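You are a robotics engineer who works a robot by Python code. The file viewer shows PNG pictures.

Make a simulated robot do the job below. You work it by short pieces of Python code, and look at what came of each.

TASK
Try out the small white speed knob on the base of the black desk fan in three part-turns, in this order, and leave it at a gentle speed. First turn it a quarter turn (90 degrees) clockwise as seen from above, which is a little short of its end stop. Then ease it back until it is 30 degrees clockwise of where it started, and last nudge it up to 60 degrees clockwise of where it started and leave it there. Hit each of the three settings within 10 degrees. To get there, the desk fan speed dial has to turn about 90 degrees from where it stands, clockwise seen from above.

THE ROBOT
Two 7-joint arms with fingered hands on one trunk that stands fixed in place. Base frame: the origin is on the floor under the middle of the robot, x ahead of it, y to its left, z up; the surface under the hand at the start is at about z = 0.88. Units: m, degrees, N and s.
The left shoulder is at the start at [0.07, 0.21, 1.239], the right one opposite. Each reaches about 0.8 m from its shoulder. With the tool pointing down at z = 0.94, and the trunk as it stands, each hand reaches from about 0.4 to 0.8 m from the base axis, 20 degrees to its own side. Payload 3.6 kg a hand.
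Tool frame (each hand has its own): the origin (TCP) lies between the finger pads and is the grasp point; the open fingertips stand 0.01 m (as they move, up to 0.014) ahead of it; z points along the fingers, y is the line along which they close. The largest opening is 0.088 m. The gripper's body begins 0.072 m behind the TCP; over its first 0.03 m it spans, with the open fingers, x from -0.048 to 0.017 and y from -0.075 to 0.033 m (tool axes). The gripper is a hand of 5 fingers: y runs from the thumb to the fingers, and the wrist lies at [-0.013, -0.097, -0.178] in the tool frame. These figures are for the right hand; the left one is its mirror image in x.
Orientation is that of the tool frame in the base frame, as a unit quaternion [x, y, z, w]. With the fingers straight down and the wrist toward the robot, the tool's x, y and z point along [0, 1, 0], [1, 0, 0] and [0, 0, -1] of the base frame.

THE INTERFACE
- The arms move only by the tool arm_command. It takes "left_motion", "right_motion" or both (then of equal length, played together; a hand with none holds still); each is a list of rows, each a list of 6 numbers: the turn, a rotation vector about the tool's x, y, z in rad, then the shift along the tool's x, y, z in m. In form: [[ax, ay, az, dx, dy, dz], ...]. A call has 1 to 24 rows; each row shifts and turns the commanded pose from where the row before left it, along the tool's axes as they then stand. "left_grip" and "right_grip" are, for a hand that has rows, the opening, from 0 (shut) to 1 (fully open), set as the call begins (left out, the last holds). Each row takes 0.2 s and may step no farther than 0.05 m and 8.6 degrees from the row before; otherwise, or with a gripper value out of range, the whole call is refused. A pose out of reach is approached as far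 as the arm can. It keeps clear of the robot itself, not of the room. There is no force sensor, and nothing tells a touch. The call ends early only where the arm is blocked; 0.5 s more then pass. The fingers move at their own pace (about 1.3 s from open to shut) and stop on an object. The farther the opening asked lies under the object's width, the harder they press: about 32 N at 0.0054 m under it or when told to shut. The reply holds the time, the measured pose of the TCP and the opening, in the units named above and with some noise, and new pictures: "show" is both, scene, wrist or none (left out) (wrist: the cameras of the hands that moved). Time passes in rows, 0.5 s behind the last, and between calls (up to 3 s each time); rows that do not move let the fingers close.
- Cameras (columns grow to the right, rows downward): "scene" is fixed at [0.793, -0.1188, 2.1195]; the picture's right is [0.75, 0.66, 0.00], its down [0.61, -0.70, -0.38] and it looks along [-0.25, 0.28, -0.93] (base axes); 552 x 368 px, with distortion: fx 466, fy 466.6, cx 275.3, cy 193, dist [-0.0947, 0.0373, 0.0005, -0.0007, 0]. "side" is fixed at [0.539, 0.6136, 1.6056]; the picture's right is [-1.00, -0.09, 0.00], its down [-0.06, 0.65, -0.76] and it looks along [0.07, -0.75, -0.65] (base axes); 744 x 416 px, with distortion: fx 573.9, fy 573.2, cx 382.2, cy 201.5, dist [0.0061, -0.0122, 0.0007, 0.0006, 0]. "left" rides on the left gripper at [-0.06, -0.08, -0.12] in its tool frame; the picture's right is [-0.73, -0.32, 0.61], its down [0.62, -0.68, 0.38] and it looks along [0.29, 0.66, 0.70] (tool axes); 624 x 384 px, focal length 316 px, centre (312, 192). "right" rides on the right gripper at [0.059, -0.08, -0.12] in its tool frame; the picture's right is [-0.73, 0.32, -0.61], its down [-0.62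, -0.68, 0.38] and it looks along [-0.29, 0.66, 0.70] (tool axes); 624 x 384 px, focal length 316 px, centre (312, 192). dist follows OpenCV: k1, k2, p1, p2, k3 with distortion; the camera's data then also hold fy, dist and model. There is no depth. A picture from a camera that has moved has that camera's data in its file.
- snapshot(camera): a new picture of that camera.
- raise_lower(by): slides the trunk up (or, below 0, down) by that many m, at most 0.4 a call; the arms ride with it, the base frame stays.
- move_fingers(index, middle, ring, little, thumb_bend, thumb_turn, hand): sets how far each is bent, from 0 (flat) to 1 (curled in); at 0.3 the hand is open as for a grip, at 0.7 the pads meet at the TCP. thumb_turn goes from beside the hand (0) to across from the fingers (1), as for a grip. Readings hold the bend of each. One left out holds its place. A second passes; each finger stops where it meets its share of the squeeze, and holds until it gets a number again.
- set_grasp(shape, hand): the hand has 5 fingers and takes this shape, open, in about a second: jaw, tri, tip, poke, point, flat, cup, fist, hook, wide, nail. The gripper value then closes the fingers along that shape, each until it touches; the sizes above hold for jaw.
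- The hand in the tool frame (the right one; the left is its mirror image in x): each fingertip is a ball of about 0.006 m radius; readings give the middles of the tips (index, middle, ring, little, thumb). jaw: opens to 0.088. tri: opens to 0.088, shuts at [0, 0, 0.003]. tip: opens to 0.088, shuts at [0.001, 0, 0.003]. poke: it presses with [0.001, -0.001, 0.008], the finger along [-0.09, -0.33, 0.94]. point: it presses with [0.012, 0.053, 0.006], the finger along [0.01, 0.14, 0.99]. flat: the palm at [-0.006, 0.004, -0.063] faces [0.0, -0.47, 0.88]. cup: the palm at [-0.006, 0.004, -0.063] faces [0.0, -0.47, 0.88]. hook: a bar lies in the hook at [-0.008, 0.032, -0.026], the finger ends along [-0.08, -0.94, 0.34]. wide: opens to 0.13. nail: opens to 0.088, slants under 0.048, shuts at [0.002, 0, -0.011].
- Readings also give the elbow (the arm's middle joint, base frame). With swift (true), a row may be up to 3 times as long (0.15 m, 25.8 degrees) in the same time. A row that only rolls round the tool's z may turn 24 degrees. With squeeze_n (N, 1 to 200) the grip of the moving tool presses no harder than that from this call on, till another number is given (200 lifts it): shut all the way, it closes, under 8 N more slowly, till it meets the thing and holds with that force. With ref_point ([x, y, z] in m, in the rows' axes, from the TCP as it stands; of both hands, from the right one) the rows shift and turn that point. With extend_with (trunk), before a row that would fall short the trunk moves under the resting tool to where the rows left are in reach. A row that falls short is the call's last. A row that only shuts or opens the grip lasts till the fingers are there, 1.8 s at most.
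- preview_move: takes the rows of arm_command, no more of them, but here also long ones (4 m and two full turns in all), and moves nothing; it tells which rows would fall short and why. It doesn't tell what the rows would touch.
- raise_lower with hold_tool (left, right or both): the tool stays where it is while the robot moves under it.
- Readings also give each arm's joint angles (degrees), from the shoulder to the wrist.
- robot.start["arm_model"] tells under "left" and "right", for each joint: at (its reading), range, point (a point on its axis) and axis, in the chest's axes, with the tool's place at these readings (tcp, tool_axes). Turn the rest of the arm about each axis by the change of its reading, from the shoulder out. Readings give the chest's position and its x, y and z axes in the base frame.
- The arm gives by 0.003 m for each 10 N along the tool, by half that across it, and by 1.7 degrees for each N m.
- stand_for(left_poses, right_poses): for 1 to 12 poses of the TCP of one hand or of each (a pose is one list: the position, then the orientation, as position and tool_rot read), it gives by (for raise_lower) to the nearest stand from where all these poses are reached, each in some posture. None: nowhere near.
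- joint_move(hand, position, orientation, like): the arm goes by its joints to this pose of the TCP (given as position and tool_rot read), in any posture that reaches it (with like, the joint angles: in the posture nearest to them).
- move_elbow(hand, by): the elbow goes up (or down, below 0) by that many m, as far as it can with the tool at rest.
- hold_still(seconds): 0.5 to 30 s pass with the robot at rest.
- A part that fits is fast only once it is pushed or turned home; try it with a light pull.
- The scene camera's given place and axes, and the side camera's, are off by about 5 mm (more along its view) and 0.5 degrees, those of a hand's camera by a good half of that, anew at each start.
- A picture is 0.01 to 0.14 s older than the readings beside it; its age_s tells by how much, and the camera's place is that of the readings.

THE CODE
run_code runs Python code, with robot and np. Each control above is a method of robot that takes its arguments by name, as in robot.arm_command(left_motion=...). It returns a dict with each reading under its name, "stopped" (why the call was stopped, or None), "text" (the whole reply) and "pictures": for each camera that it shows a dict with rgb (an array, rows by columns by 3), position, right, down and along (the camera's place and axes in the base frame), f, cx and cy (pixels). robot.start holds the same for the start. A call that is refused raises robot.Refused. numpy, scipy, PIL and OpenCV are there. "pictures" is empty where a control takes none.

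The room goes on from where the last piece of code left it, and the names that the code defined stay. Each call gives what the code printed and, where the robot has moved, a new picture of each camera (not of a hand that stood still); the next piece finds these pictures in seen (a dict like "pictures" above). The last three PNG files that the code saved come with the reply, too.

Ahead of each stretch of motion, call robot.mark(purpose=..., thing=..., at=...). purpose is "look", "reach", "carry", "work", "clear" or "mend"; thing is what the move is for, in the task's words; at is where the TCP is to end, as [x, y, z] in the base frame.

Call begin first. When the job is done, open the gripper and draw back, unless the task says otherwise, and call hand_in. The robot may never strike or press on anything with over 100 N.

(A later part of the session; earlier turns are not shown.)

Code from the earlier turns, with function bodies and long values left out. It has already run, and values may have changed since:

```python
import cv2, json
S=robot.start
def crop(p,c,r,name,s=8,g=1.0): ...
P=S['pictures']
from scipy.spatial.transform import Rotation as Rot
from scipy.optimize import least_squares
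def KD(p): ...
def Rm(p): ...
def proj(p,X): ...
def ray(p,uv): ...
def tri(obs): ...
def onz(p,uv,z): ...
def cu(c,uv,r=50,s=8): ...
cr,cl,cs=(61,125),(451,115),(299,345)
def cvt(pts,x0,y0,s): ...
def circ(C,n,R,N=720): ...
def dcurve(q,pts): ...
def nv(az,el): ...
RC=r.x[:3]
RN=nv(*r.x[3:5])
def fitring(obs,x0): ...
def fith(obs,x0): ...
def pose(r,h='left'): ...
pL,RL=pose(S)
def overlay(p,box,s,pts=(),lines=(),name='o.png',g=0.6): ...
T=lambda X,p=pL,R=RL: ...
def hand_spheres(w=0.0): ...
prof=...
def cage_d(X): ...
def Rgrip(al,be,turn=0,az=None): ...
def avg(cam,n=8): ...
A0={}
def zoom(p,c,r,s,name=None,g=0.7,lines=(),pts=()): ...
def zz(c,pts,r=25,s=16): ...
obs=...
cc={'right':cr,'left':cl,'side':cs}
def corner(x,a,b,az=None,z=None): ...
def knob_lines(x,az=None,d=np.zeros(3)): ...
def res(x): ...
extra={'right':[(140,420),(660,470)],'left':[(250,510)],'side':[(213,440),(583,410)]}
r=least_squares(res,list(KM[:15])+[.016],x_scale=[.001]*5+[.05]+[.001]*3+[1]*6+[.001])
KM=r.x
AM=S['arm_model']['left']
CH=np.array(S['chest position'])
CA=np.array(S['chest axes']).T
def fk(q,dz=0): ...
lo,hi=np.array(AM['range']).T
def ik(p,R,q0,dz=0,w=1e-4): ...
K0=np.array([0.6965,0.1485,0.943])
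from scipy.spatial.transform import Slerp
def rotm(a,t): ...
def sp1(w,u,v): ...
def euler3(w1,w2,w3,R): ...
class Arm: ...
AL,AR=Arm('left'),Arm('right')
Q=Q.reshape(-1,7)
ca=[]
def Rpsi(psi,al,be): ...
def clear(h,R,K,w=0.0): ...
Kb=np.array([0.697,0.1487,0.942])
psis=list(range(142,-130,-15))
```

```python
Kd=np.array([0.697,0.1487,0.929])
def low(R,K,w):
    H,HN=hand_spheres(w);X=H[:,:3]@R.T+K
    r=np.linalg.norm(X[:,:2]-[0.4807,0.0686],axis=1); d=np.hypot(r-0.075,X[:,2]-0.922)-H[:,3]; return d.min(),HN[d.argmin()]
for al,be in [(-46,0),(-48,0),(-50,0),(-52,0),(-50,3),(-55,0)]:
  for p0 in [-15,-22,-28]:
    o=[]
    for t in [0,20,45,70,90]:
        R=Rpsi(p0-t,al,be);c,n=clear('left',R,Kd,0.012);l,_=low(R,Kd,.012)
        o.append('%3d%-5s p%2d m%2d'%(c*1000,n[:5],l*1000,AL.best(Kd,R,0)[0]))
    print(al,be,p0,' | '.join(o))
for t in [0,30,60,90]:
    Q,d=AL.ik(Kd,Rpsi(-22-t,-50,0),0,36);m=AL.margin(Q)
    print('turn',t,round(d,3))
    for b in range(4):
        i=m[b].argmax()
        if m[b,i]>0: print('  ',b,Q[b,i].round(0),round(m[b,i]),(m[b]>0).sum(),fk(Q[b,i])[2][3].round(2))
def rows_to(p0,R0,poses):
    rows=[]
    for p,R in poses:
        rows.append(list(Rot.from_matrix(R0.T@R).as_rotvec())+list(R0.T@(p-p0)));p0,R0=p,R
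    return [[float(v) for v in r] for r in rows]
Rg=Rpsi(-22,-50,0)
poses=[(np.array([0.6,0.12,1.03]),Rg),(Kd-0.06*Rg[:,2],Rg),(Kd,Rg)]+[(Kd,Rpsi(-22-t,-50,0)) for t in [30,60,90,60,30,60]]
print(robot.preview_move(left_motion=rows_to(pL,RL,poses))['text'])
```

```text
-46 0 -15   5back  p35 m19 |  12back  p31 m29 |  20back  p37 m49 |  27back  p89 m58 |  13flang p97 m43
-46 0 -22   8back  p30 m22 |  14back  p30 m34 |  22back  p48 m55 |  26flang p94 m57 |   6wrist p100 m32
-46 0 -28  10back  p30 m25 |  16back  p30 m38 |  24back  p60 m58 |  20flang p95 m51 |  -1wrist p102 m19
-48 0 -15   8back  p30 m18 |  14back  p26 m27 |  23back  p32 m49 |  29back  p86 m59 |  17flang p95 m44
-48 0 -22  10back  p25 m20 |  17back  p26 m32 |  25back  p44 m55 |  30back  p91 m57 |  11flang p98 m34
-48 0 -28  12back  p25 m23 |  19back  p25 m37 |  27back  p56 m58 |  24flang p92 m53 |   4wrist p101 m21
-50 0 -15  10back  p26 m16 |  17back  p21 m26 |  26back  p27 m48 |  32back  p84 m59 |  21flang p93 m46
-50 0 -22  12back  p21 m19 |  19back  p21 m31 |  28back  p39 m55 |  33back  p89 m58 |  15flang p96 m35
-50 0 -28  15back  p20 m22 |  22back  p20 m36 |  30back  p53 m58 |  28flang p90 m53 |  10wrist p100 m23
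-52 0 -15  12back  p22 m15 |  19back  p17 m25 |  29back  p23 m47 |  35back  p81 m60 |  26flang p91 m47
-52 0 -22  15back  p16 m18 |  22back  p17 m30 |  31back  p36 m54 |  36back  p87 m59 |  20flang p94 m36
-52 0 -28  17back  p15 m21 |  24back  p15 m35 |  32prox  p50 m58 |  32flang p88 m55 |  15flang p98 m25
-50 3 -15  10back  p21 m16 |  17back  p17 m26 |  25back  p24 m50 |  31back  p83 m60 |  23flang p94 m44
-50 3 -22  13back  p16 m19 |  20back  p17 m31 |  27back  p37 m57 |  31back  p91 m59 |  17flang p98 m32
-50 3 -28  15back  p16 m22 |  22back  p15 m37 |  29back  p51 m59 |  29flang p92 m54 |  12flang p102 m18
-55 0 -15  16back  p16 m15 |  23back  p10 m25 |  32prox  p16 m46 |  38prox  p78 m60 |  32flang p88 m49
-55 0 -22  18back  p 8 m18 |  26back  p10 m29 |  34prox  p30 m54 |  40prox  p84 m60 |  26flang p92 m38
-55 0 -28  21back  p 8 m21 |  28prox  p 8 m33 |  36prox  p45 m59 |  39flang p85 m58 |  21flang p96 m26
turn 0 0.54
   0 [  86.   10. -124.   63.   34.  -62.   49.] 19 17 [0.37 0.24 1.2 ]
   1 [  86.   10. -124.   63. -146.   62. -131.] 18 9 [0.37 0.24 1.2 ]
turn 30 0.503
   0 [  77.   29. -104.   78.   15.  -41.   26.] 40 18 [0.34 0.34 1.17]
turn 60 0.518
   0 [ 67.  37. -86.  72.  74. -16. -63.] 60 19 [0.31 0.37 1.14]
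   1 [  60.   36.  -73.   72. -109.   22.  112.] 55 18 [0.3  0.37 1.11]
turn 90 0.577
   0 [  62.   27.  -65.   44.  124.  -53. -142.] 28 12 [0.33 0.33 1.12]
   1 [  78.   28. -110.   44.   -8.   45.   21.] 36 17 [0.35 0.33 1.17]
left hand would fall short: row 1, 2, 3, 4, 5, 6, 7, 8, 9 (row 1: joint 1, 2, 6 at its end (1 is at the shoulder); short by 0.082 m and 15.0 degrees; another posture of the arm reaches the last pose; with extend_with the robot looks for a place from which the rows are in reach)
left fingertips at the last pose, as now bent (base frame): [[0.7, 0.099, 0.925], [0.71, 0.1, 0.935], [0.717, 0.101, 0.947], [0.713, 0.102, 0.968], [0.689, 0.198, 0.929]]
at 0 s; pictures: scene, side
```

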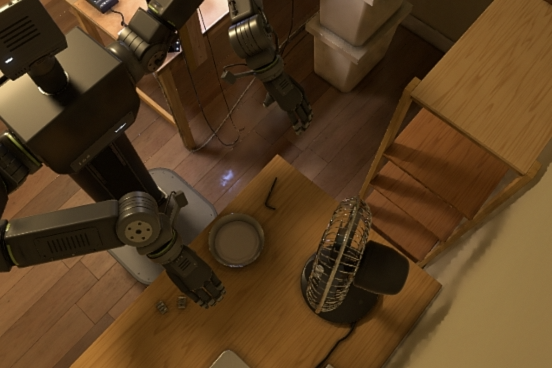

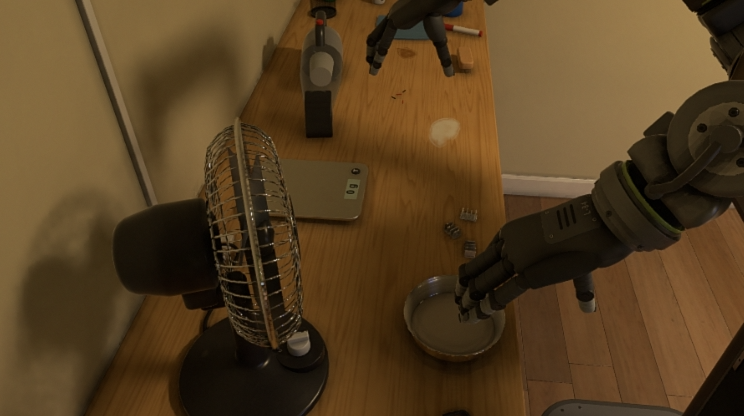

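```python
robot.mark(purpose='reach',thing='white speed knob of the desk fan',at=[0.697,0.149,0.929])
r=robot.set_grasp(shape='tip',hand='left');print(r['text'])
Rg=Rpsi(-22,-51,0)
q0=np.array(r['left_joint angles'])
for W in [Kd-0.09*Rg[:,2],np.array([0.64,0.09,1.0]),np.array([0.62,0.10,1.02])]:
    Q,d=AL.ik(W,Rg,0,72);m=AL.margin(Q[0]);q1=Q[0][m.argmax()];print(W,q1.round(0),m.max())
    for t in np.linspace(0,1,11):
        p,R,pts=fk(q0+(q1-q0)*t);print('  ',p.round(3),'elbow',pts[3].round(2),'wrist',pts[5].round(2),'cage %.3f'%clear('left',R,p,.04)[0],'pan %.3f'%low(R,p,.04)[0])
```

```text
time_s: 0.9
left_position: [0.4459, 0.2939, 1.228]
left_tool_rot: [0.707, 0.707, -0.001, 0.0]
left_opening: 0.0879
left_shape: tip
left_bend: [0.31, 0.9, 0.92, 0.92, 0.33, 0.97]
left_fingertips: [[-0.0009, 0.049, 0.0013], [0.0069, -0.0032, -0.0352], [0.0206, -0.0056, -0.0419], [0.0309, -0.0077, -0.0473], [-0.0006, -0.0501, 0.0007]]
left_joint angles: [-4.3, 117.8, 24.9, 123.1, 97.7, -62.7, 46.8]
left_elbow: [0.1053, 0.4757, 1.3892]
right_position: [0.5632, -0.0761, 1.2399]
right_tool_rot: [0.708, 0.706, -0.001, 0.0]
right_opening: 0.0875
right_shape: jaw
right_bend: [0.3, 0.3, 0.3, 0.3, 0.3, 0.97]
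right_fingertips: [[0.0046, 0.0491, 0.0016], [-0.009, 0.0491, 0.003], [-0.0235, 0.0493, 0.0003], [-0.0358, 0.0483, -0.0154], [0.0005, -0.0503, 0.0009]]
right_joint angles: [134.9, 25.7, -117.9, 94.4, -84.2, 65.3, -114.3]
right_elbow: [0.2813, -0.3205, 1.4302]
trunk travel left (down, up): [-0.775, 0.165]
chest position: [0.0026, 0.001, 1.2389]
chest axes: [[1.0, 0.0, -0.0023], [0.0, 1.0, -0.0008], [0.0023, 0.0008, 1.0]]
[0.6708 0.0838 0.9856] [  99.    1. -133.   71.   48.  -67.   55.] 14.028655235458686
   [0.442 0.293 1.229] elbow [0.11 0.48 1.39] wrist [0.35 0.31 1.41] cage 0.173 pan 0.330
   [0.454 0.363 1.195] elbow [0.09 0.5  1.33] wrist [0.35 0.39 1.37] cage 0.187 pan 0.341
   [0.466 0.396 1.133] elbow [0.09 0.52 1.27] wrist [0.37 0.43 1.31] cage 0.198 pan 0.316
   [0.483 0.384 1.059] elbow [0.12 0.51 1.21] wrist [0.4  0.44 1.24] cage 0.186 pan 0.262
   [0.503 0.334 0.992] elbow [0.16 0.49 1.16] wrist [0.44 0.4  1.17] cage 0.162 pan 0.188
   [0.521 0.26  0.94 ] elbow [0.21 0.46 1.13] wrist [0.48 0.34 1.12] cage 0.127 pan 0.106
   [0.533 0.185 0.905] elbow [0.27 0.42 1.13] wrist [0.5  0.25 1.1 ] cage 0.102 pan 0.032
   [0.544 0.127 0.886] elbow [0.32 0.37 1.14] wrist [0.52 0.16 1.08] cage 0.099 pan -0.002
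   [0.567 0.094 0.886] elbow [0.35 0.31 1.17] wrist [0.52 0.09 1.08] cage 0.106 pan 0.003
   [0.609 0.085 0.915] elbow [0.37 0.25 1.22] wrist [0.52 0.03 1.09] cage 0.079 pan 0.004
   [0.667 0.083 0.987] elbow [0.38 0.19 1.27] wrist [ 0.53 -0.    1.11] cage 0.016 pan 0.078
[0.64 0.09 1.  ] [ 104.    3. -134.   82.   49.  -70.   60.] 10.535252314903218
   [0.442 0.293 1.229] elbow [0.11 0.48 1.39] wrist [0.35 0.31 1.41] cage 0.173 pan 0.330
   [0.45  0.358 1.195] elbow [0.09 0.5  1.33] wrist [0.35 0.38 1.37] cage 0.187 pan 0.339
   [0.46  0.384 1.137] elbow [0.09 0.52 1.27] wrist [0.36 0.42 1.31] cage 0.195 pan 0.311
   [0.476 0.367 1.07 ] elbow [0.12 0.51 1.21] wrist [0.39 0.42 1.25] cage 0.177 pan 0.256
   [0.495 0.313 1.011] elbow [0.16 0.5  1.17] wrist [0.43 0.39 1.19] cage 0.147 pan 0.182
   [0.511 0.239 0.968] elbow [0.21 0.47 1.14] wrist [0.46 0.32 1.15] cage 0.116 pan 0.101
   [0.52  0.164 0.939] elbow [0.27 0.42 1.14] wrist [0.49 0.23 1.13] cage 0.112 pan 0.031
   [0.528 0.108 0.922] elbow [0.32 0.37 1.16] wrist [0.5  0.15 1.12] cage 0.116 pan 0.019
   [0.545 0.08  0.918] elbow [0.35 0.32 1.2 ] wrist [0.49 0.07 1.11] cage 0.113 pan 0.031
   [0.582 0.077 0.939] elbow [0.37 0.26 1.24] wrist [0.49 0.03 1.11] cage 0.087 pan 0.021
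   [0.636 0.089 1.001] elbow [0.37 0.21 1.3 ] wrist [0.5  0.   1.12] cage 0.026 pan 0.081
[0.62 0.1  1.02] [ 110.    5. -135.   91.   50.  -72.   63.] 9.042996110188525
   [0.442 0.293 1.229] elbow [0.11 0.48 1.39] wrist [0.35 0.31 1.41] cage 0.173 pan 0.330
   [0.447 0.354 1.196] elbow [0.09 0.5  1.33] wrist [0.35 0.38 1.37] cage 0.188 pan 0.339
   [0.456 0.376 1.141] elbow [0.09 0.52 1.27] wrist [0.36 0.42 1.32] cage 0.192 pan 0.310
   [0.471 0.355 1.081] elbow [0.11 0.51 1.21] wrist [0.39 0.41 1.26] cage 0.171 pan 0.255
   [0.49  0.299 1.029] elbow [0.16 0.5  1.17] wrist [0.42 0.37 1.2 ] cage 0.137 pan 0.183
   [0.505 0.225 0.992] elbow [0.21 0.47 1.15] wrist [0.46 0.31 1.17] cage 0.113 pan 0.102
   [0.513 0.152 0.968] elbow [0.27 0.43 1.15] wrist [0.48 0.22 1.16] cage 0.112 pan 0.037
   [0.517 0.098 0.952] elbow [0.32 0.38 1.18] wrist [0.48 0.14 1.15] cage 0.115 pan 0.009
   [0.531 0.073 0.948] elbow [0.35 0.33 1.22] wrist [0.48 0.07 1.14] cage 0.119 pan 0.017
   [0.565 0.077 0.965] elbow [0.37 0.27 1.27] wrist [0.47 0.03 1.14] cage 0.089 pan 0.049
   [0.616 0.099 1.021] elbow [0.37 0.22 1.32] wrist [0.48 0.01 1.14] cage 0.032 pan 0.094
at 1 s; pictures: scene, side
```

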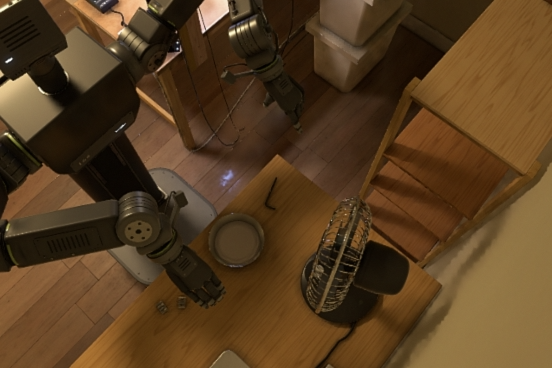

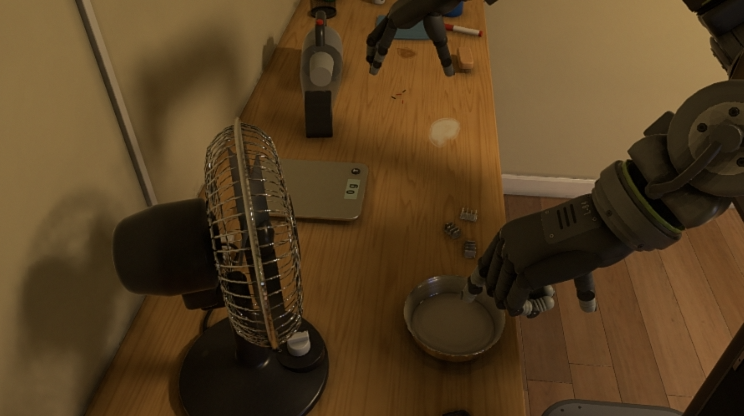

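```python
def hand_spheres(w=0.0):
    s=[]
    def seg(a,b,r,n=5,nm=''):
        for t in np.linspace(0,1,n): s.append((*(np.array(a)*(1-t)+np.array(b)*t),r,nm))
    for j,(xk,tip) in enumerate([(-0.009,(-0.001,0.010+w,0.003)),(0.008,(0.007,-0.003,-0.035)),(0.024,(0.021,-0.006,-0.042)),(0.039,(0.031,-0.008,-0.047))]):
        kn=(xk,0.022,-0.066); pip=(xk*.6,0.034+w*.4,-0.026) if j==0 else (xk,0.024,-0.025)
        seg(kn,pip,0.009,nm='prox%d'%j)
        if j==0: seg(pip,tip,0.007,nm='index')
        else: dip=(tip[0],0.002,tip[2]+0.015);seg(pip,dip,0.008,nm='curl%d'%j);seg(dip,tip,0.007,nm='curl%d'%j)
        seg((xk,0.021,-0.074),(xk*.7+.004,-0.04,-0.108),0.012,nm='back')
    seg((0,-0.03,-0.07),(0,-0.03-w*.3,-0.035),0.014,nm='thumb');seg((0,-0.03-w*.3,-0.035),(0,-0.011-w,0.003),0.007,nm='thumbtip')
    s.append((0.013,-0.056,-0.124,0.037,'flange'));s.append((0.013,-0.097,-0.178,0.055,'wrist'))
    s.append((-0.064,-0.09,-0.13,0.021,'cam'));s.append((-0.068,-0.108,-0.145,0.01,'cable'))
    seg((-0.064,-0.09,-0.13),(-0.02,-0.065,-0.13),0.007,nm='bracket')
    return np.array([q[:4] for q in s],float),[q[4] for q in s]
for W,psi,al in [((0.58,0.16,1.06),-35,-40),((0.58,0.16,1.06),-22,-25),((0.56,0.2,1.08),-35,-30),((0.6,0.14,1.04),-35,-35),((0.6,0.14,1.05),-45,-45)]:
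    W=np.array(W);Rw=Rpsi(psi,al,0)
    Q,d=AL.ik(W,Rw,0,72);m=AL.margin(Q[0])
    ok=np.where(m>min(12,m.max()-1))[0]
    for i in ok[::max(1,len(ok)//3)]:
        q1=Q[0][i];tr=[fk(q0+(q1-q0)*t) for t in np.linspace(0,1,11)];ps=np.array([a[0] for a in tr])
        print(W,psi,al,q1.round(0),'m%d'%m[i],'minz %.3f maxy %.2f len %.2f'%(ps[:,2].min(),ps[:,1].max(),np.linalg.norm(np.diff(ps,axis=0),axis=1).sum()),'cage %.3f'%min(clear('left',a[1],a[0],.04)[0] for a in tr),'elbow',tr[-1][2][3].round(2),'wrist',tr[-1][2][5].round(2))
```

```text
[0.58 0.16 1.06] -35 -40 [ 109.   37. -120.  113.   41.  -66.   46.] m14 minz 1.039 maxy 0.37 len 0.44 cage 0.062 elbow [0.32 0.38 1.31] wrist [0.44 0.13 1.21]
[0.58 0.16 1.06] -35 -40 [ 113.   35. -125.  113.   42.  -63.   49.] m17 minz 1.038 maxy 0.37 len 0.45 cage 0.062 elbow [0.32 0.37 1.33] wrist [0.44 0.13 1.21]
[0.58 0.16 1.06] -35 -40 [ 117.   33. -130.  113.   43.  -60.   53.] m16 minz 1.036 maxy 0.37 len 0.46 cage 0.062 elbow [0.32 0.36 1.35] wrist [0.44 0.13 1.21]
[0.58 0.16 1.06] -35 -40 [ 121.   30. -135.  113.   43.  -58.   57.] m12 minz 1.034 maxy 0.37 len 0.47 cage 0.062 elbow [0.32 0.34 1.36] wrist [0.44 0.13 1.21]
[0.58 0.16 1.06] -35 -40 [ 105.   39. -114.  113.   39.  -69.   42.] m12 minz 1.039 maxy 0.38 len 0.44 cage 0.062 elbow [0.32 0.38 1.29] wrist [0.44 0.13 1.21]
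[0.58 0.16 1.06] -22 -25 [ 111.   37. -119.  108.   55.  -64.   53.] m17 minz 1.045 maxy 0.37 len 0.43 cage 0.054 elbow [0.32 0.37 1.32] wrist [0.46 0.14 1.23]
[0.58 0.16 1.06] -22 -25 [ 115.   35. -124.  108.   56.  -60.   56.] m20 minz 1.044 maxy 0.37 len 0.44 cage 0.054 elbow [0.32 0.37 1.34] wrist [0.46 0.14 1.23]
[0.58 0.16 1.06] -22 -25 [ 119.   32. -129.  108.   58.  -57.   59.] m17 minz 1.042 maxy 0.37 len 0.45 cage 0.054 elbow [0.32 0.36 1.35] wrist [0.46 0.14 1.23]
[0.58 0.16 1.06] -22 -25 [ 122.   30. -134.  108.   59.  -53.   61.] m12 minz 1.039 maxy 0.36 len 0.47 cage 0.054 elbow [0.31 0.34 1.37] wrist [0.46 0.14 1.23]
[0.58 0.16 1.06] -22 -25 [ 107.   39. -113.  108.   53.  -67.   51.] m14 minz 1.045 maxy 0.37 len 0.43 cage 0.054 elbow [0.32 0.38 1.3 ] wrist [0.46 0.14 1.23]
[0.56 0.2  1.08] -35 -30 [ 118.   48. -124.  117.   52.  -56.   40.] m23 minz 1.070 maxy 0.37 len 0.37 cage 0.065 elbow [0.28 0.42 1.33] wrist [0.43 0.19 1.24]
[0.56 0.2  1.08] -35 -30 [ 123.   45. -130.  117.   53.  -52.   43.] m17 minz 1.069 maxy 0.37 len 0.38 cage 0.065 elbow [0.27 0.41 1.35] wrist [0.43 0.19 1.24]
[0.56 0.2  1.08] -35 -30 [ 100.   53. -101.  117.   49.  -66.   30.] m15 minz 1.072 maxy 0.38 len 0.37 cage 0.065 elbow [0.28 0.44 1.27] wrist [0.43 0.19 1.24]
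[0.56 0.2  1.08] -35 -30 [ 106.   52. -109.  117.   51.  -63.   33.] m18 minz 1.072 maxy 0.38 len 0.37 cage 0.065 elbow [0.28 0.43 1.29] wrist [0.43 0.19 1.24]
[0.56 0.2  1.08] -35 -30 [ 112.   50. -117.  117.   51.  -59.   36.] m21 minz 1.071 maxy 0.37 len 0.37 cage 0.065 elbow [0.28 0.43 1.31] wrist [0.43 0.19 1.24]
[0.6  0.14 1.04] -35 -35 [ 105.   34. -117.  106.   43.  -61.   45.] m19 minz 1.022 maxy 0.38 len 0.47 cage 0.048 elbow [0.33 0.36 1.3 ] wrist [0.46 0.12 1.19]
[0.6  0.14 1.04] -35 -35 [ 113.   30. -128.  106.   46.  -55.   52.] m19 minz 1.020 maxy 0.37 len 0.48 cage 0.048 elbow [0.33 0.34 1.33] wrist [0.46 0.12 1.19]
[0.6  0.14 1.04] -35 -35 [  96.   37. -106.  106.   41.  -67.   38.] m14 minz 1.023 maxy 0.39 len 0.48 cage 0.048 elbow [0.33 0.37 1.26] wrist [0.46 0.12 1.19]
[0.6  0.14 1.05] -45 -45 [ 105.   36. -119.  111.   33.  -60.   39.] m20 minz 1.029 maxy 0.38 len 0.47 cage 0.055 elbow [0.33 0.37 1.29] wrist [0.45 0.12 1.19]
[0.6  0.14 1.05] -45 -45 [ 113.   32. -129.  111.   34.  -56.   47.] m17 minz 1.027 maxy 0.38 len 0.48 cage 0.055 elbow [0.33 0.35 1.33] wrist [0.45 0.12 1.19]
[0.6  0.14 1.05] -45 -45 [  91.   40. -101.  111.   30.  -67.   27.] m13 minz 1.031 maxy 0.39 len 0.48 cage 0.053 elbow [0.32 0.39 1.24] wrist [0.45 0.12 1.19]
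[0.6  0.14 1.05] -45 -45 [ 101.   38. -113.  111.   32.  -63.   35.] m18 minz 1.030 maxy 0.39 len 0.47 cage 0.055 elbow [0.33 0.38 1.28] wrist [0.45 0.12 1.19]
at 1 s; pictures: none, as the robot has not moved
```

```python
W=np.array([0.59,0.14,1.05]);Rw=Rpsi(-30,-35,0)
Q,d=AL.ik(W,Rw,0,144);m=AL.margin(Q[0]);q1=Q[0][m.argmax()];print(q1.round(0),m.max())
tr=[fk(q0+(q1-q0)*t) for t in np.linspace(0,1,21)];print(min(a[0][2] for a in tr),min(clear('left',a[1],a[0],.04)[0] for a in tr))
robot.mark(purpose='reach',thing='white speed knob of the desk fan',at=[0.697,0.149,0.929])
r=robot.joint_move(hand='left',position=W.tolist(),orientation=Rot.from_matrix(Rw).as_quat().tolist(),like=q1.tolist());print(r['text'])
```

```text
[ 113.   29. -126.  107.   48.  -62.   54.] 19.132039628363856
1.0269430014958463 0.05545582946006864
time_s: 5.2
left_position: [0.5896, 0.1399, 1.0483]
left_tool_rot: [0.826, 0.478, 0.26, -0.148]
left_opening: 0.0879
left_shape: tip
left_bend: [0.3, 0.93, 0.95, 0.96, 0.3, 0.97]
left_fingertips: [[-0.0011, 0.0495, 0.0017], [0.0076, -0.0025, -0.0391], [0.0215, -0.0054, -0.0458], [0.0301, -0.0065, -0.0523], [-0.0006, -0.0501, 0.0007]]
left_joint angles: [110.3, 31.2, -122.0, 107.5, 46.3, -64.1, 52.1]
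left_elbow: [0.3332, 0.3513, 1.321]
right_position: [0.5637, -0.0769, 1.2396]
right_tool_rot: [0.708, 0.706, -0.001, 0.0]
right_opening: 0.0875
right_shape: jaw
right_bend: [0.3, 0.3, 0.3, 0.3, 0.3, 0.97]
right_fingertips: [[0.0046, 0.0491, 0.0016], [-0.009, 0.0491, 0.003], [-0.0235, 0.0493, 0.0003], [-0.0358, 0.0483, -0.0154], [0.0005, -0.0503, 0.0009]]
right_joint angles: [134.8, 25.8, -117.5, 94.5, -84.4, 65.6, -114.2]
right_elbow: [0.2841, -0.3204, 1.4324]
trunk travel left (down, up): [-0.775, 0.165]
chest position: [0.0035, -0.0007, 1.239]
chest axes: [[1.0, 0.0, -0.0032], [0.0, 1.0, -0.0001], [0.0032, 0.0001, 1.0]]
at 5 s; pictures: scene, left, side
```

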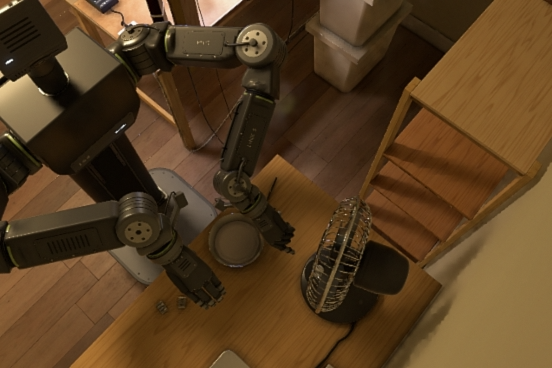

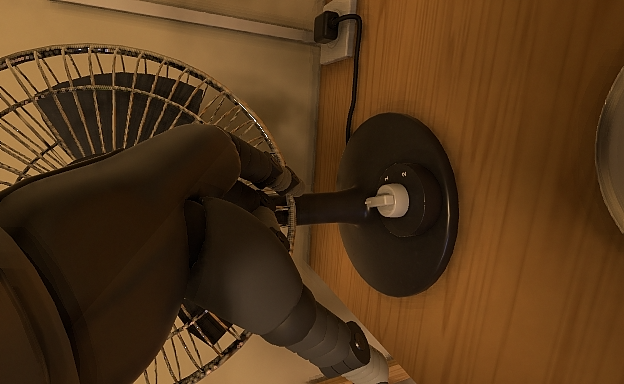

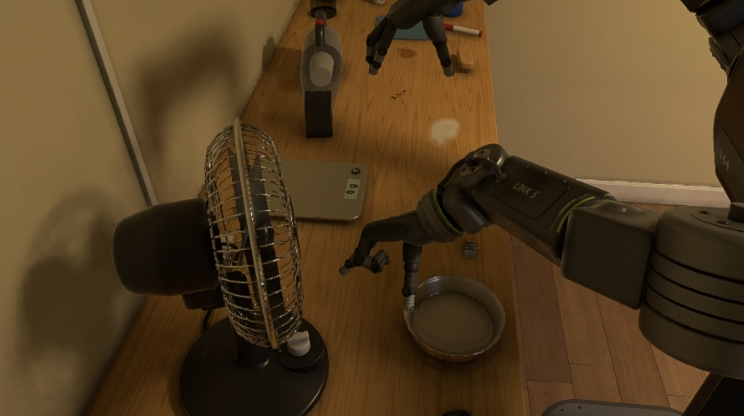

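```python
r1=r;A1={}
for c in ['left','right','side','scene']: A1[c],_=avg(c,6)
print(A1['left']['position'],A1['right']['position'],A0['right']['position'])
c1=(388,198)
zoom(A1['left'],c1,40,12,'l.png',0.7)
zoom(A1['left'],c1,40,12,'l2.png',0.7,knob_lines(KM))
p1,R1=pose(r1)
Rg=Rpsi(-22,-51,0)
poses=[(Kd-0.06*Rg[:,2],Rg),(Kd,Rg)]+[(Kd,Rpsi(-22-t,-51,0)) for t in [15,30,45,60,75,90,95,75,60,45,30,45,60]]
pv=robot.preview_move(left_motion=rows_to(p1,R1,poses));print(pv)
overlay(A1['side'],(280,170,480,370),5,[(np.array(r1['left_fingertips'])@R1.T+p1,'red')],[],'o1.png')
```

```text
[0.4616 0.0765 1.1125] [ 0.4843 -0.0163  1.3579] [ 0.484  -0.0161  1.359 ]
{'stopped': None, 'text': 'every row is in reach\nleft fingertips at the last pose, as now bent (base frame): [[0.706, 0.101, 0.929], [0.671, 0.149, 0.961], [0.674, 0.152, 0.976], [0.675, 0.153, 0.987], [0.691, 0.199, 0.93]]', 'every row is in reach': '', 'left fingertips at the last pose, as now bent (base frame)': [[0.706, 0.101, 0.929], [0.671, 0.149, 0.961], [0.674, 0.152, 0.976], [0.675, 0.153, 0.987], [0.691, 0.199, 0.93]], 'pictures': {}}
at 5 s; pictures: scene, side, l.png, l2.png, o1.png
```

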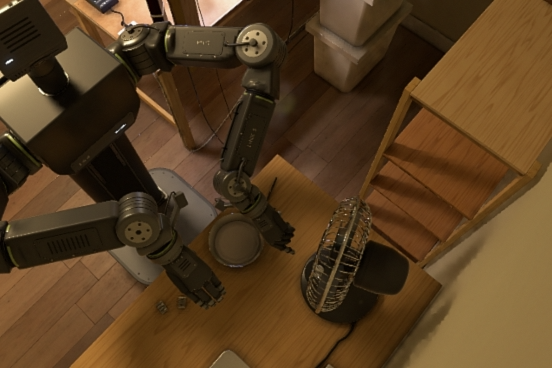

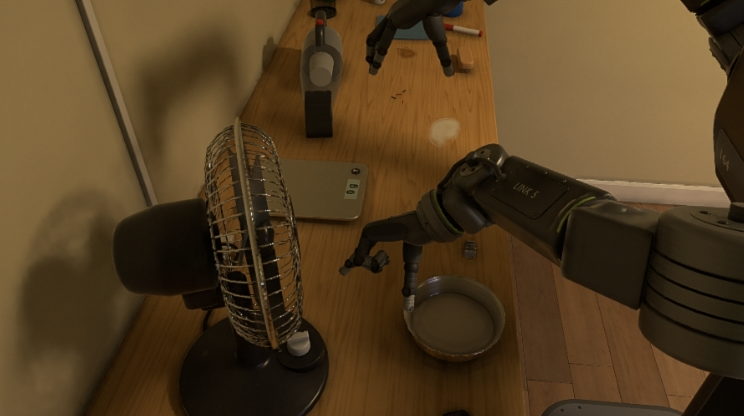

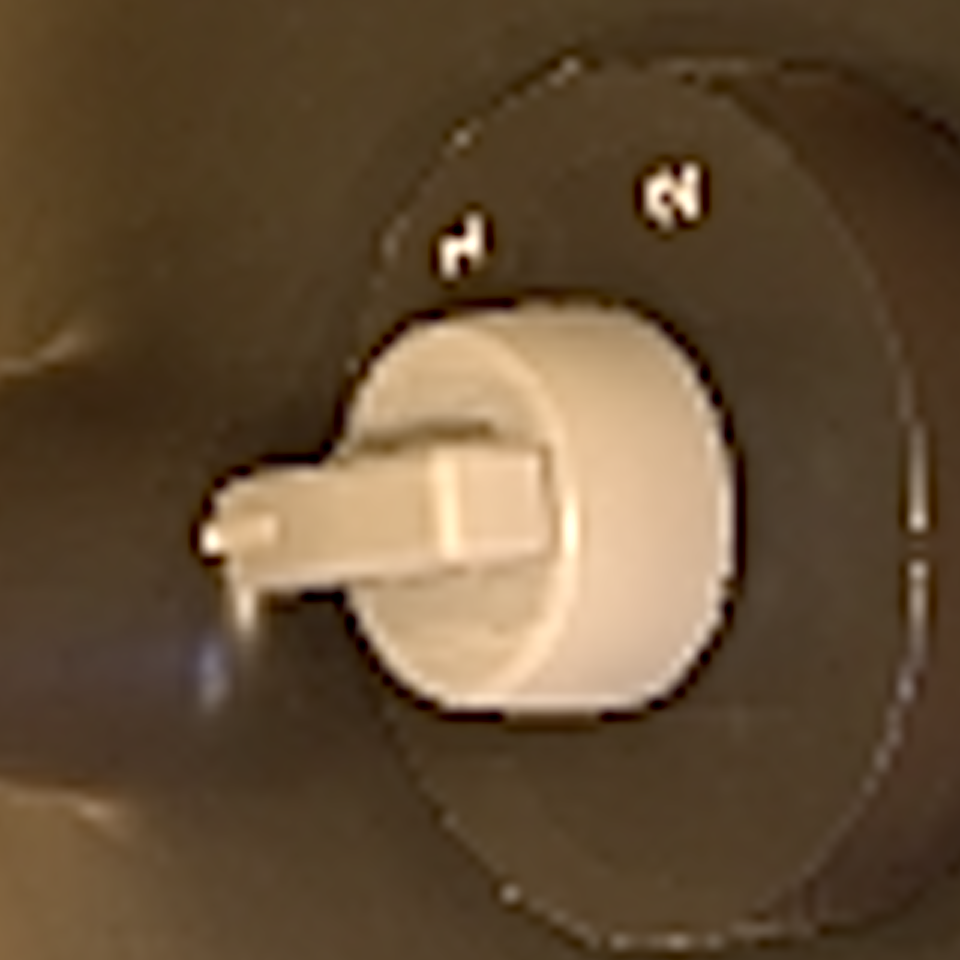

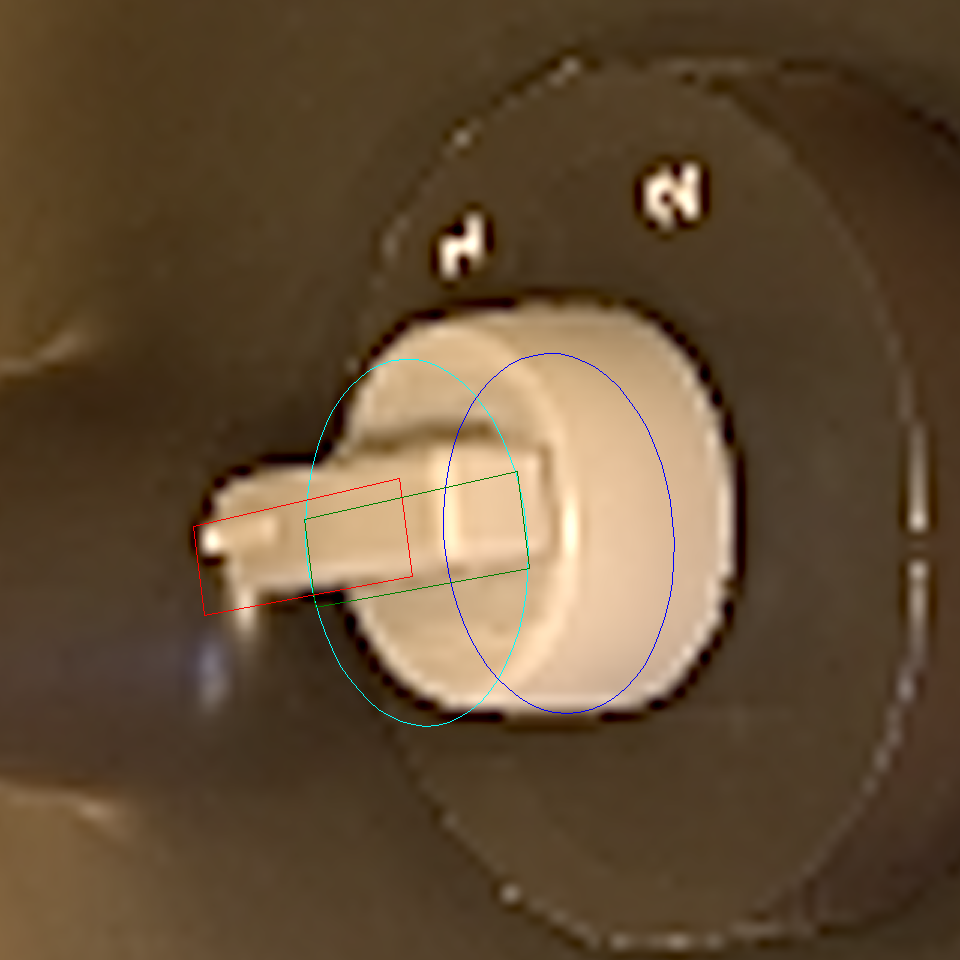

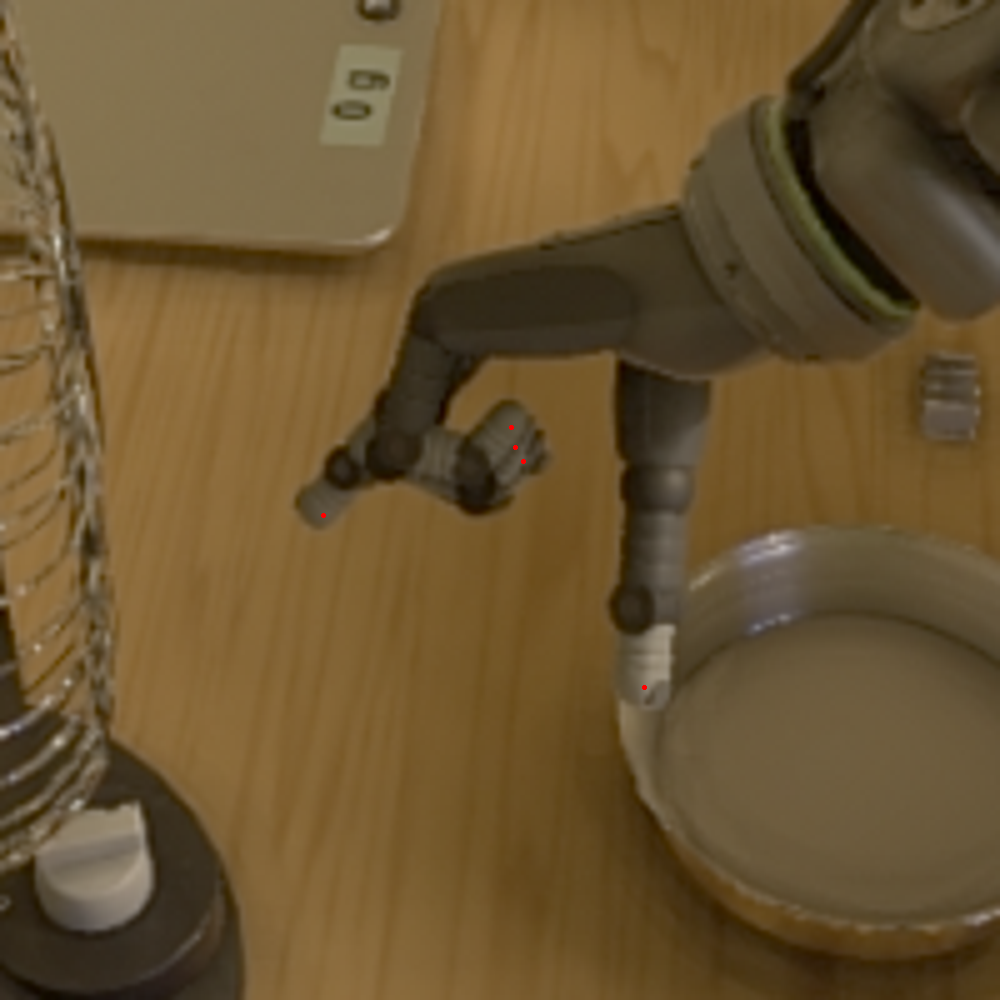

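```python
def ease(n): t=np.arange(1,n+1)/n; return 0.5*t+0.5*(3*t**2-2*t**3)
def line(p0,R0,p1,R1,n):
    sl=Slerp([0,1],Rot.from_matrix([R0,R1]));return [(p0+(p1-p0)*t,sl(min(t,1)).as_matrix()) for t in ease(n)]
Kd=np.array([0.696,0.149,0.927])
Pp=Kd-0.045*Rg[:,2]
poses=line(W,Rw,Pp,Rg,7)
print([round(clear('left',R,p,.025)[0],3) for p,R in poses],[round(low(R,p,.025)[0],3) for p,R in poses])
rows=rows_to(W,Rw,poses)
r2=robot.arm_command(left_motion=rows,left_grip=0.6,show='none');print(r2['text'])
cmd=(Pp.copy(),Rg.copy());p2,R2=pose(r2);print(p2-Pp,np.degrees(Rot.from_matrix(R2@Rg.T).as_rotvec()))
```

```text
[np.float64(0.045), np.float64(0.036), np.float64(0.026), np.float64(0.018), np.float64(0.014), np.float64(0.014), np.float64(0.018)] [np.float64(0.119), np.float64(0.11), np.float64(0.102), np.float64(0.097), np.float64(0.079), np.float64(0.058), np.float64(0.045)]
time_s: 7.8
left_position: [0.683, 0.117, 0.9561]
left_tool_rot: [0.75, 0.503, 0.356, -0.241]
left_opening: 0.0526
left_shape: tip
left_bend: [0.46, 0.93, 0.95, 0.96, 0.46, 0.99]
left_fingertips: [[0.0, 0.0322, 0.0027], [0.0076, -0.0025, -0.0391], [0.0215, -0.0054, -0.0458], [0.0301, -0.0069, -0.0523], [-0.0001, -0.0324, 0.0028]]
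left_joint angles: [88.0, 8.9, -120.2, 68.0, 33.9, -68.5, 47.9]
left_elbow: [0.3769, 0.2331, 1.2156]
right_position: [0.5644, -0.077, 1.2396]
right_tool_rot: [0.708, 0.706, -0.001, -0.001]
right_opening: 0.0875
right_shape: jaw
right_bend: [0.3, 0.3, 0.3, 0.3, 0.3, 0.97]
right_fingertips: [[0.0046, 0.0491, 0.0016], [-0.009, 0.0491, 0.003], [-0.0235, 0.0493, 0.0003], [-0.0358, 0.0483, -0.0154], [0.0005, -0.0503, 0.0009]]
right_joint angles: [135.0, 25.7, -118.0, 94.8, -84.4, 65.1, -113.9]
right_elbow: [0.2838, -0.3207, 1.4345]
left joints allow a turn about the tool's z of: [70.0, -40.0]
trunk travel left (down, up): [-0.775, 0.165]
chest position: [0.0037, -0.0005, 1.2412]
chest axes: [[1.0, 0.0, -0.0035], [0.0, 1.0, 0.0003], [0.0035, -0.0003, 1.0]]
[0.0001 0.0004 0.0008] [-0.0074  0.211  -0.2112]
at 8 s; pictures: scene, left, side
```

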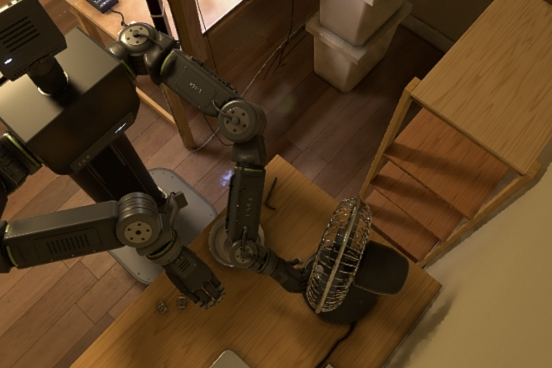

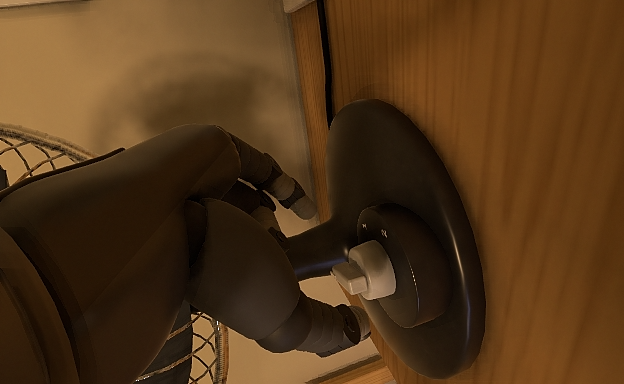

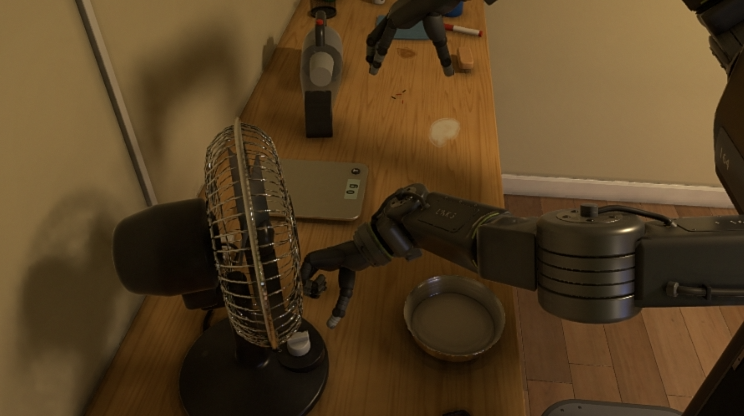

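```python
A2={}
for c in ['left','right','side']: A2[c],_=avg(c,6)
tips2=np.array(r2['left_fingertips'])@R2.T+p2
c2=(368,272)
zoom(A2['left'],c2,50,10,'l.png',0.7)
zoom(A2['left'],(330,265),90,6,'l2.png',0.6,knob_lines(KM),[(tips2,'red')])
zoom(A2['side'],(318,330),45,10,'s.png',0.6,knob_lines(KM),[(tips2,'red')])
```

```text
at 8 s; pictures: l.png, l2.png, s.png
```

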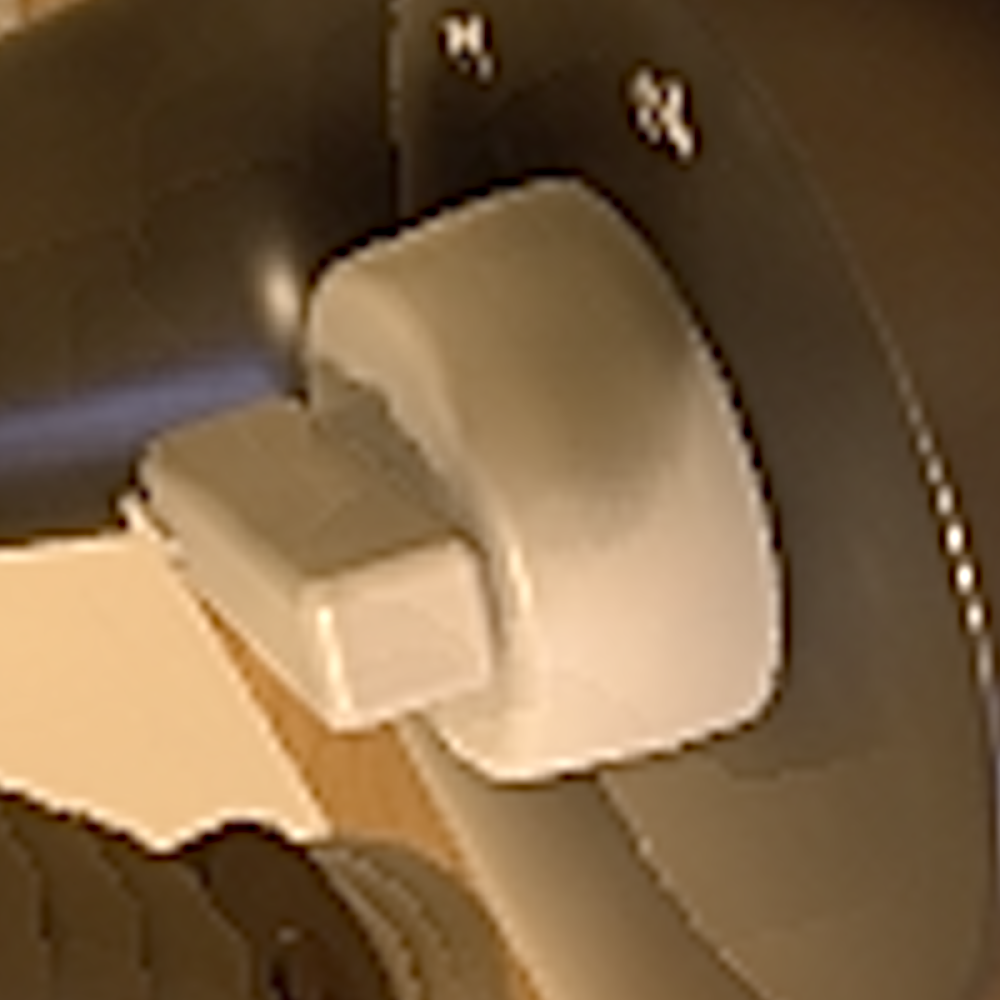

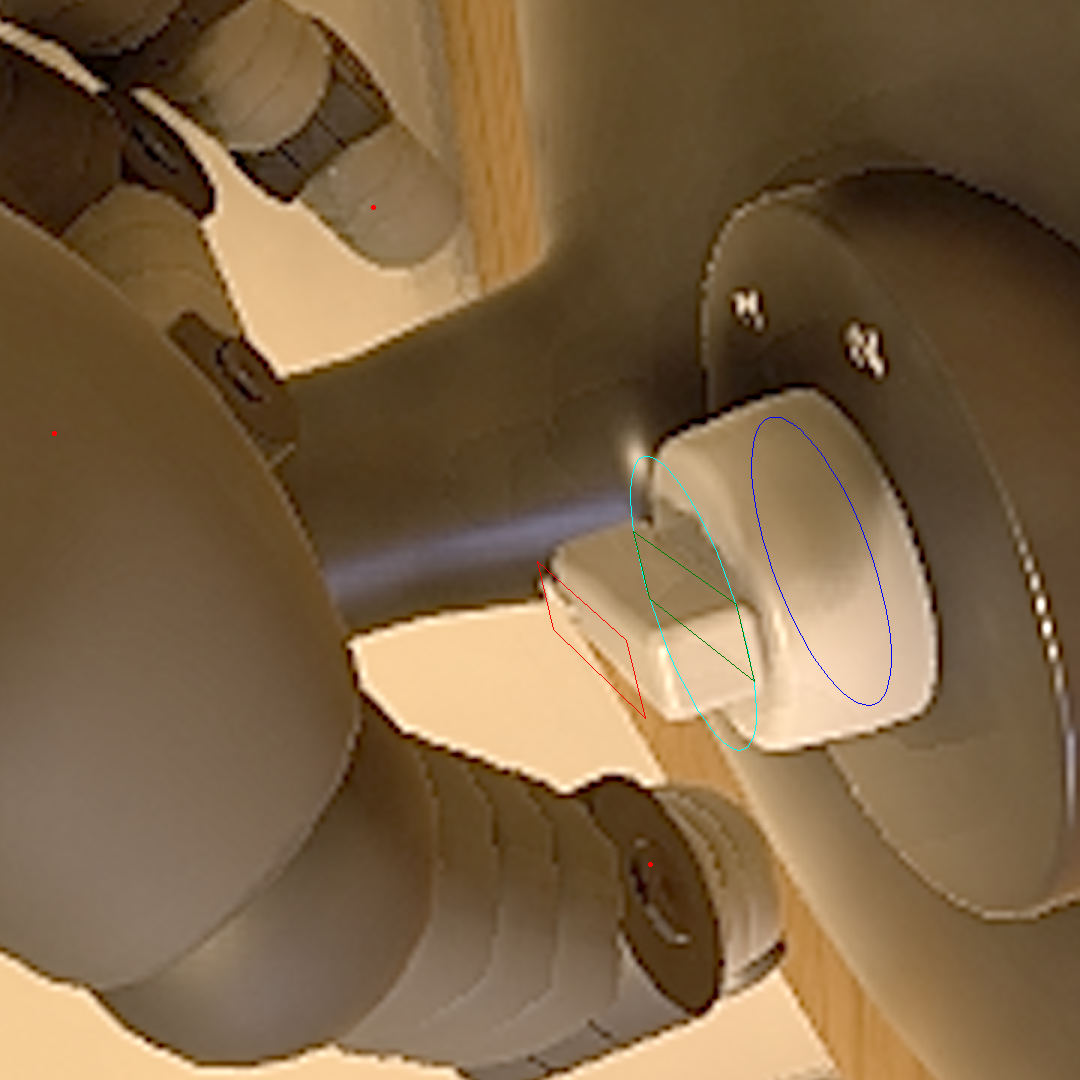

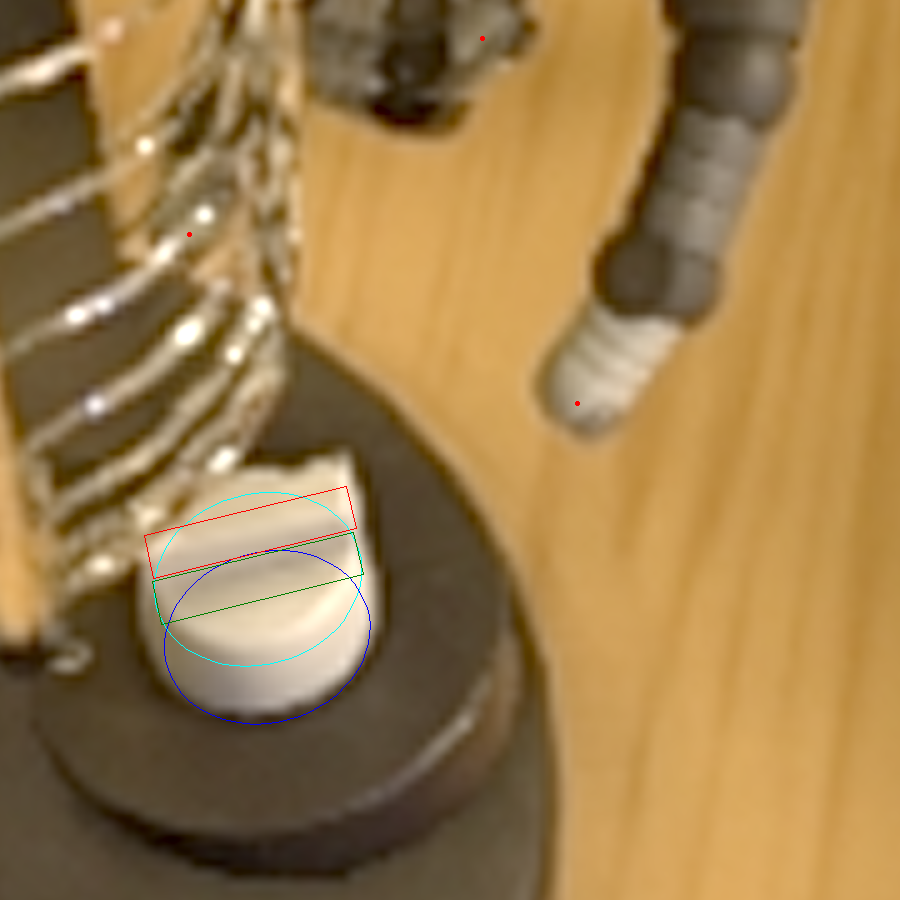

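```python
def adj(p,e):
    q=dict(p);R=Rm(p);q['position']=p['position']+R.T@e[:3];Rn=Rot.from_rotvec(e[3:]).as_matrix()@R
    q['right'],q['down'],q['along']=Rn;return q
def hull(p,x):
    # x: cx,cy,zb,zt,r
    X=np.vstack([circ([x[0],x[1],x[2]],[0,0,1],x[4],90),circ([x[0],x[1],x[3]-0.0012],[0,0,1],x[4]-0.0002,90),circ([x[0],x[1],x[3]],[0,0,1],x[4]-0.0014,90)])
    q=proj(p,X);idx=cv2.convexHull(q.astype(np.float32),returnPoints=False)[:,0];return q[np.r_[idx,idx[0]]]
z2=lambda pts:zz(c2,pts,50,10); z1=lambda pts:zz(c1,pts,40,12)
SIL=[('left',A2['left'],z2([(310,330),(330,268),(440,218),(550,180),(610,210),(700,345),(760,490),(781,620),(770,700),(730,728),(620,762),(510,782),(460,755)])),
 ('left',A1['left'],z1([(350,430),(400,335),(480,310),(580,305),(660,330),(720,430),(735,520),(715,630),(650,703),(550,714),(450,708),(385,670),(350,600)])),
 ('left',A0['left'],zz(cl,[(232,420),(250,510),(290,570),(380,602),(470,580),(560,520),(605,440),(590,360),(535,275)])),
 ('right',A0['right'],zz(cr,[(140,420),(170,505),(250,580),(340,620),(440,630),(550,610),(630,550),(663,470),(655,370),(620,295),(240,210),(330,186),(165,295)])),
 ('side',A0['side'],zz(cs,[(240,520),(300,568),(380,582),(470,560),(560,485),(213,440),(583,410),(213,370)]))]
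M1=[('left',A2['left'],z2([(467,42)])[0]),('left',A1['left'],z1([(463,246)])[0]),('right',A0['right'],cu(cr,(602,427)))]
M2=[('left',A2['left'],z2([(662,112)])[0]),('left',A1['left'],z1([(675,194)])[0]),('right',A0['right'],zz(cr,[(664,702)])[0]),('left',A0['left'],zz(cl,[(697,295)])[0])]
COR=[('left',A2['left'],{(-1,-1):z2([(305,585)])[0],(-1,1):z2([(335,730)])[0],(1,-1):z2([(143,450)])[0]}),
     ('left',A1['left'],{(-1,-1):z1([(435,447)])[0],(-1,1):z1([(447,570)])[0],(1,-1):z1([(215,478)])[0],(1,1):z1([(232,595)])[0]}),
     ('left',A0['left'],{k:zz(cl,[v])[0] for k,v in obs['left']['cor'].items()}),
     ('right',A0['right'],{k:zz(cr,[v])[0] for k,v in obs['right']['cor'].items()}),
     ('side',A0['side'],{k:zz(cs,[v])[0] for k,v in obs['side']['cor'].items()})]
tips1=np.array(r1['left_fingertips'])@R1.T+p1
TIP=[('left',A2['left'],tips2[0],zz((330,265),[(400,208)],90,6)[0],1.5),('left',A2['left'],tips2[4],zz((330,265),[(688,880)],90,6)[0],2.5),
     ('side',A2['side'],tips2[4],zz((318,330),[(586,388)],45,10)[0],0.8),
     ('side',A1['side'],tips1[4],cvt([(644,684)],280,170,5)[0],0.8),('side',A1['side'],tips1[0],cvt([(319,506)],280,170,5)[0],0.8)]
sig={'left':[.003]*3+[.0055]*3,'right':[.003]*3+[.0055]*3,'side':[.005,.005,.008]+[.009]*3}
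def unpack(x): return {k:x[15+6*i:21+6*i] for i,k in enumerate(['left','right','side'])}
def res(x,wt=1):
    E=unpack(x);o=[]
    for k,p,v in SIL: o+=list(dcurve(hull(adj(p,E[k]),x),v)/0.8)
    for M,X in [(M1,x[9:12]),(M2,x[12:15])]:
        for k,p,v in M: o+=list((proj(adj(p,E[k]),X)[0]-v)/0.6)
    for k,p,cs_ in COR:
        for (a,b),v in cs_.items(): o+=list((proj(adj(p,E[k]),corner(x,a,b))[0]-v)/0.8)
    for k,p,X,v,s in TIP: o+=list(wt*(proj(adj(p,E[k]),X)[0]-v)/s)
    for k in E: o+=list(E[k]/sig[k])
    return np.array(o)
x0=np.r_[.697,.1487,.92,.933,.016,.38,.014,.004,.944,.7144,.131,.92,.69,.122,.92,np.zeros(18)]
for wt in [0,1]:
    rr=least_squares(res,x0,args=(wt,),x_scale=[.001]*5+[.05]+[.001]*9+[.002]*18)
    cov=np.linalg.inv(rr.jac.T@rr.jac);print(rr.x[:15],np.degrees(rr.x[5]),np.sqrt(np.diag(cov))[:6],np.sqrt(np.mean(rr.fun**2)));print(unpack(rr.x))
B=rr.x;E=unpack(B)
zoom(adj(A2['left'],E['left']),(330,265),90,6,'l2.png',0.6,knob_lines(B),[(tips2,'red')])
```

```text
[0.6953 0.1475 0.9187 0.9328 0.0159 0.3646 0.014  0.004  0.944  0.7153
 0.1306 0.9186 0.6906 0.1216 0.9185] 20.88825764963612 [0.0011 0.0012 0.0016 0.0016 0.0002 0.0137] 0.4035175238647515
{'left': array([-0.0019,  0.0005,  0.0015,  0.0027, -0.003 ,  0.0006]), 'right': array([ 0.0001,  0.0025, -0.0006,  0.0042,  0.0012,  0.0012]), 'side': array([ 0.0007,  0.0008,  0.0009,  0.0017, -0.0025,  0.0017])}
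[0.6967 0.147  0.9189 0.933  0.016  0.3622 0.014  0.004  0.9442 0.7164
 0.13   0.919  0.6919 0.1211 0.9188] 20.75304018480096 [0.0006 0.0006 0.0006 0.0007 0.0002 0.0136] 0.4821105003869989
{'left': array([-0.0028, -0.0001,  0.0026,  0.0019, -0.0042,  0.0011]), 'right': array([ 0.0006,  0.0021, -0.0001,  0.0041,  0.0002,  0.0005]), 'side': array([-0.0002,  0.0008,  0.0061,  0.0023, -0.0001,  0.0042])}
at 8 s; pictures: l2.png
```

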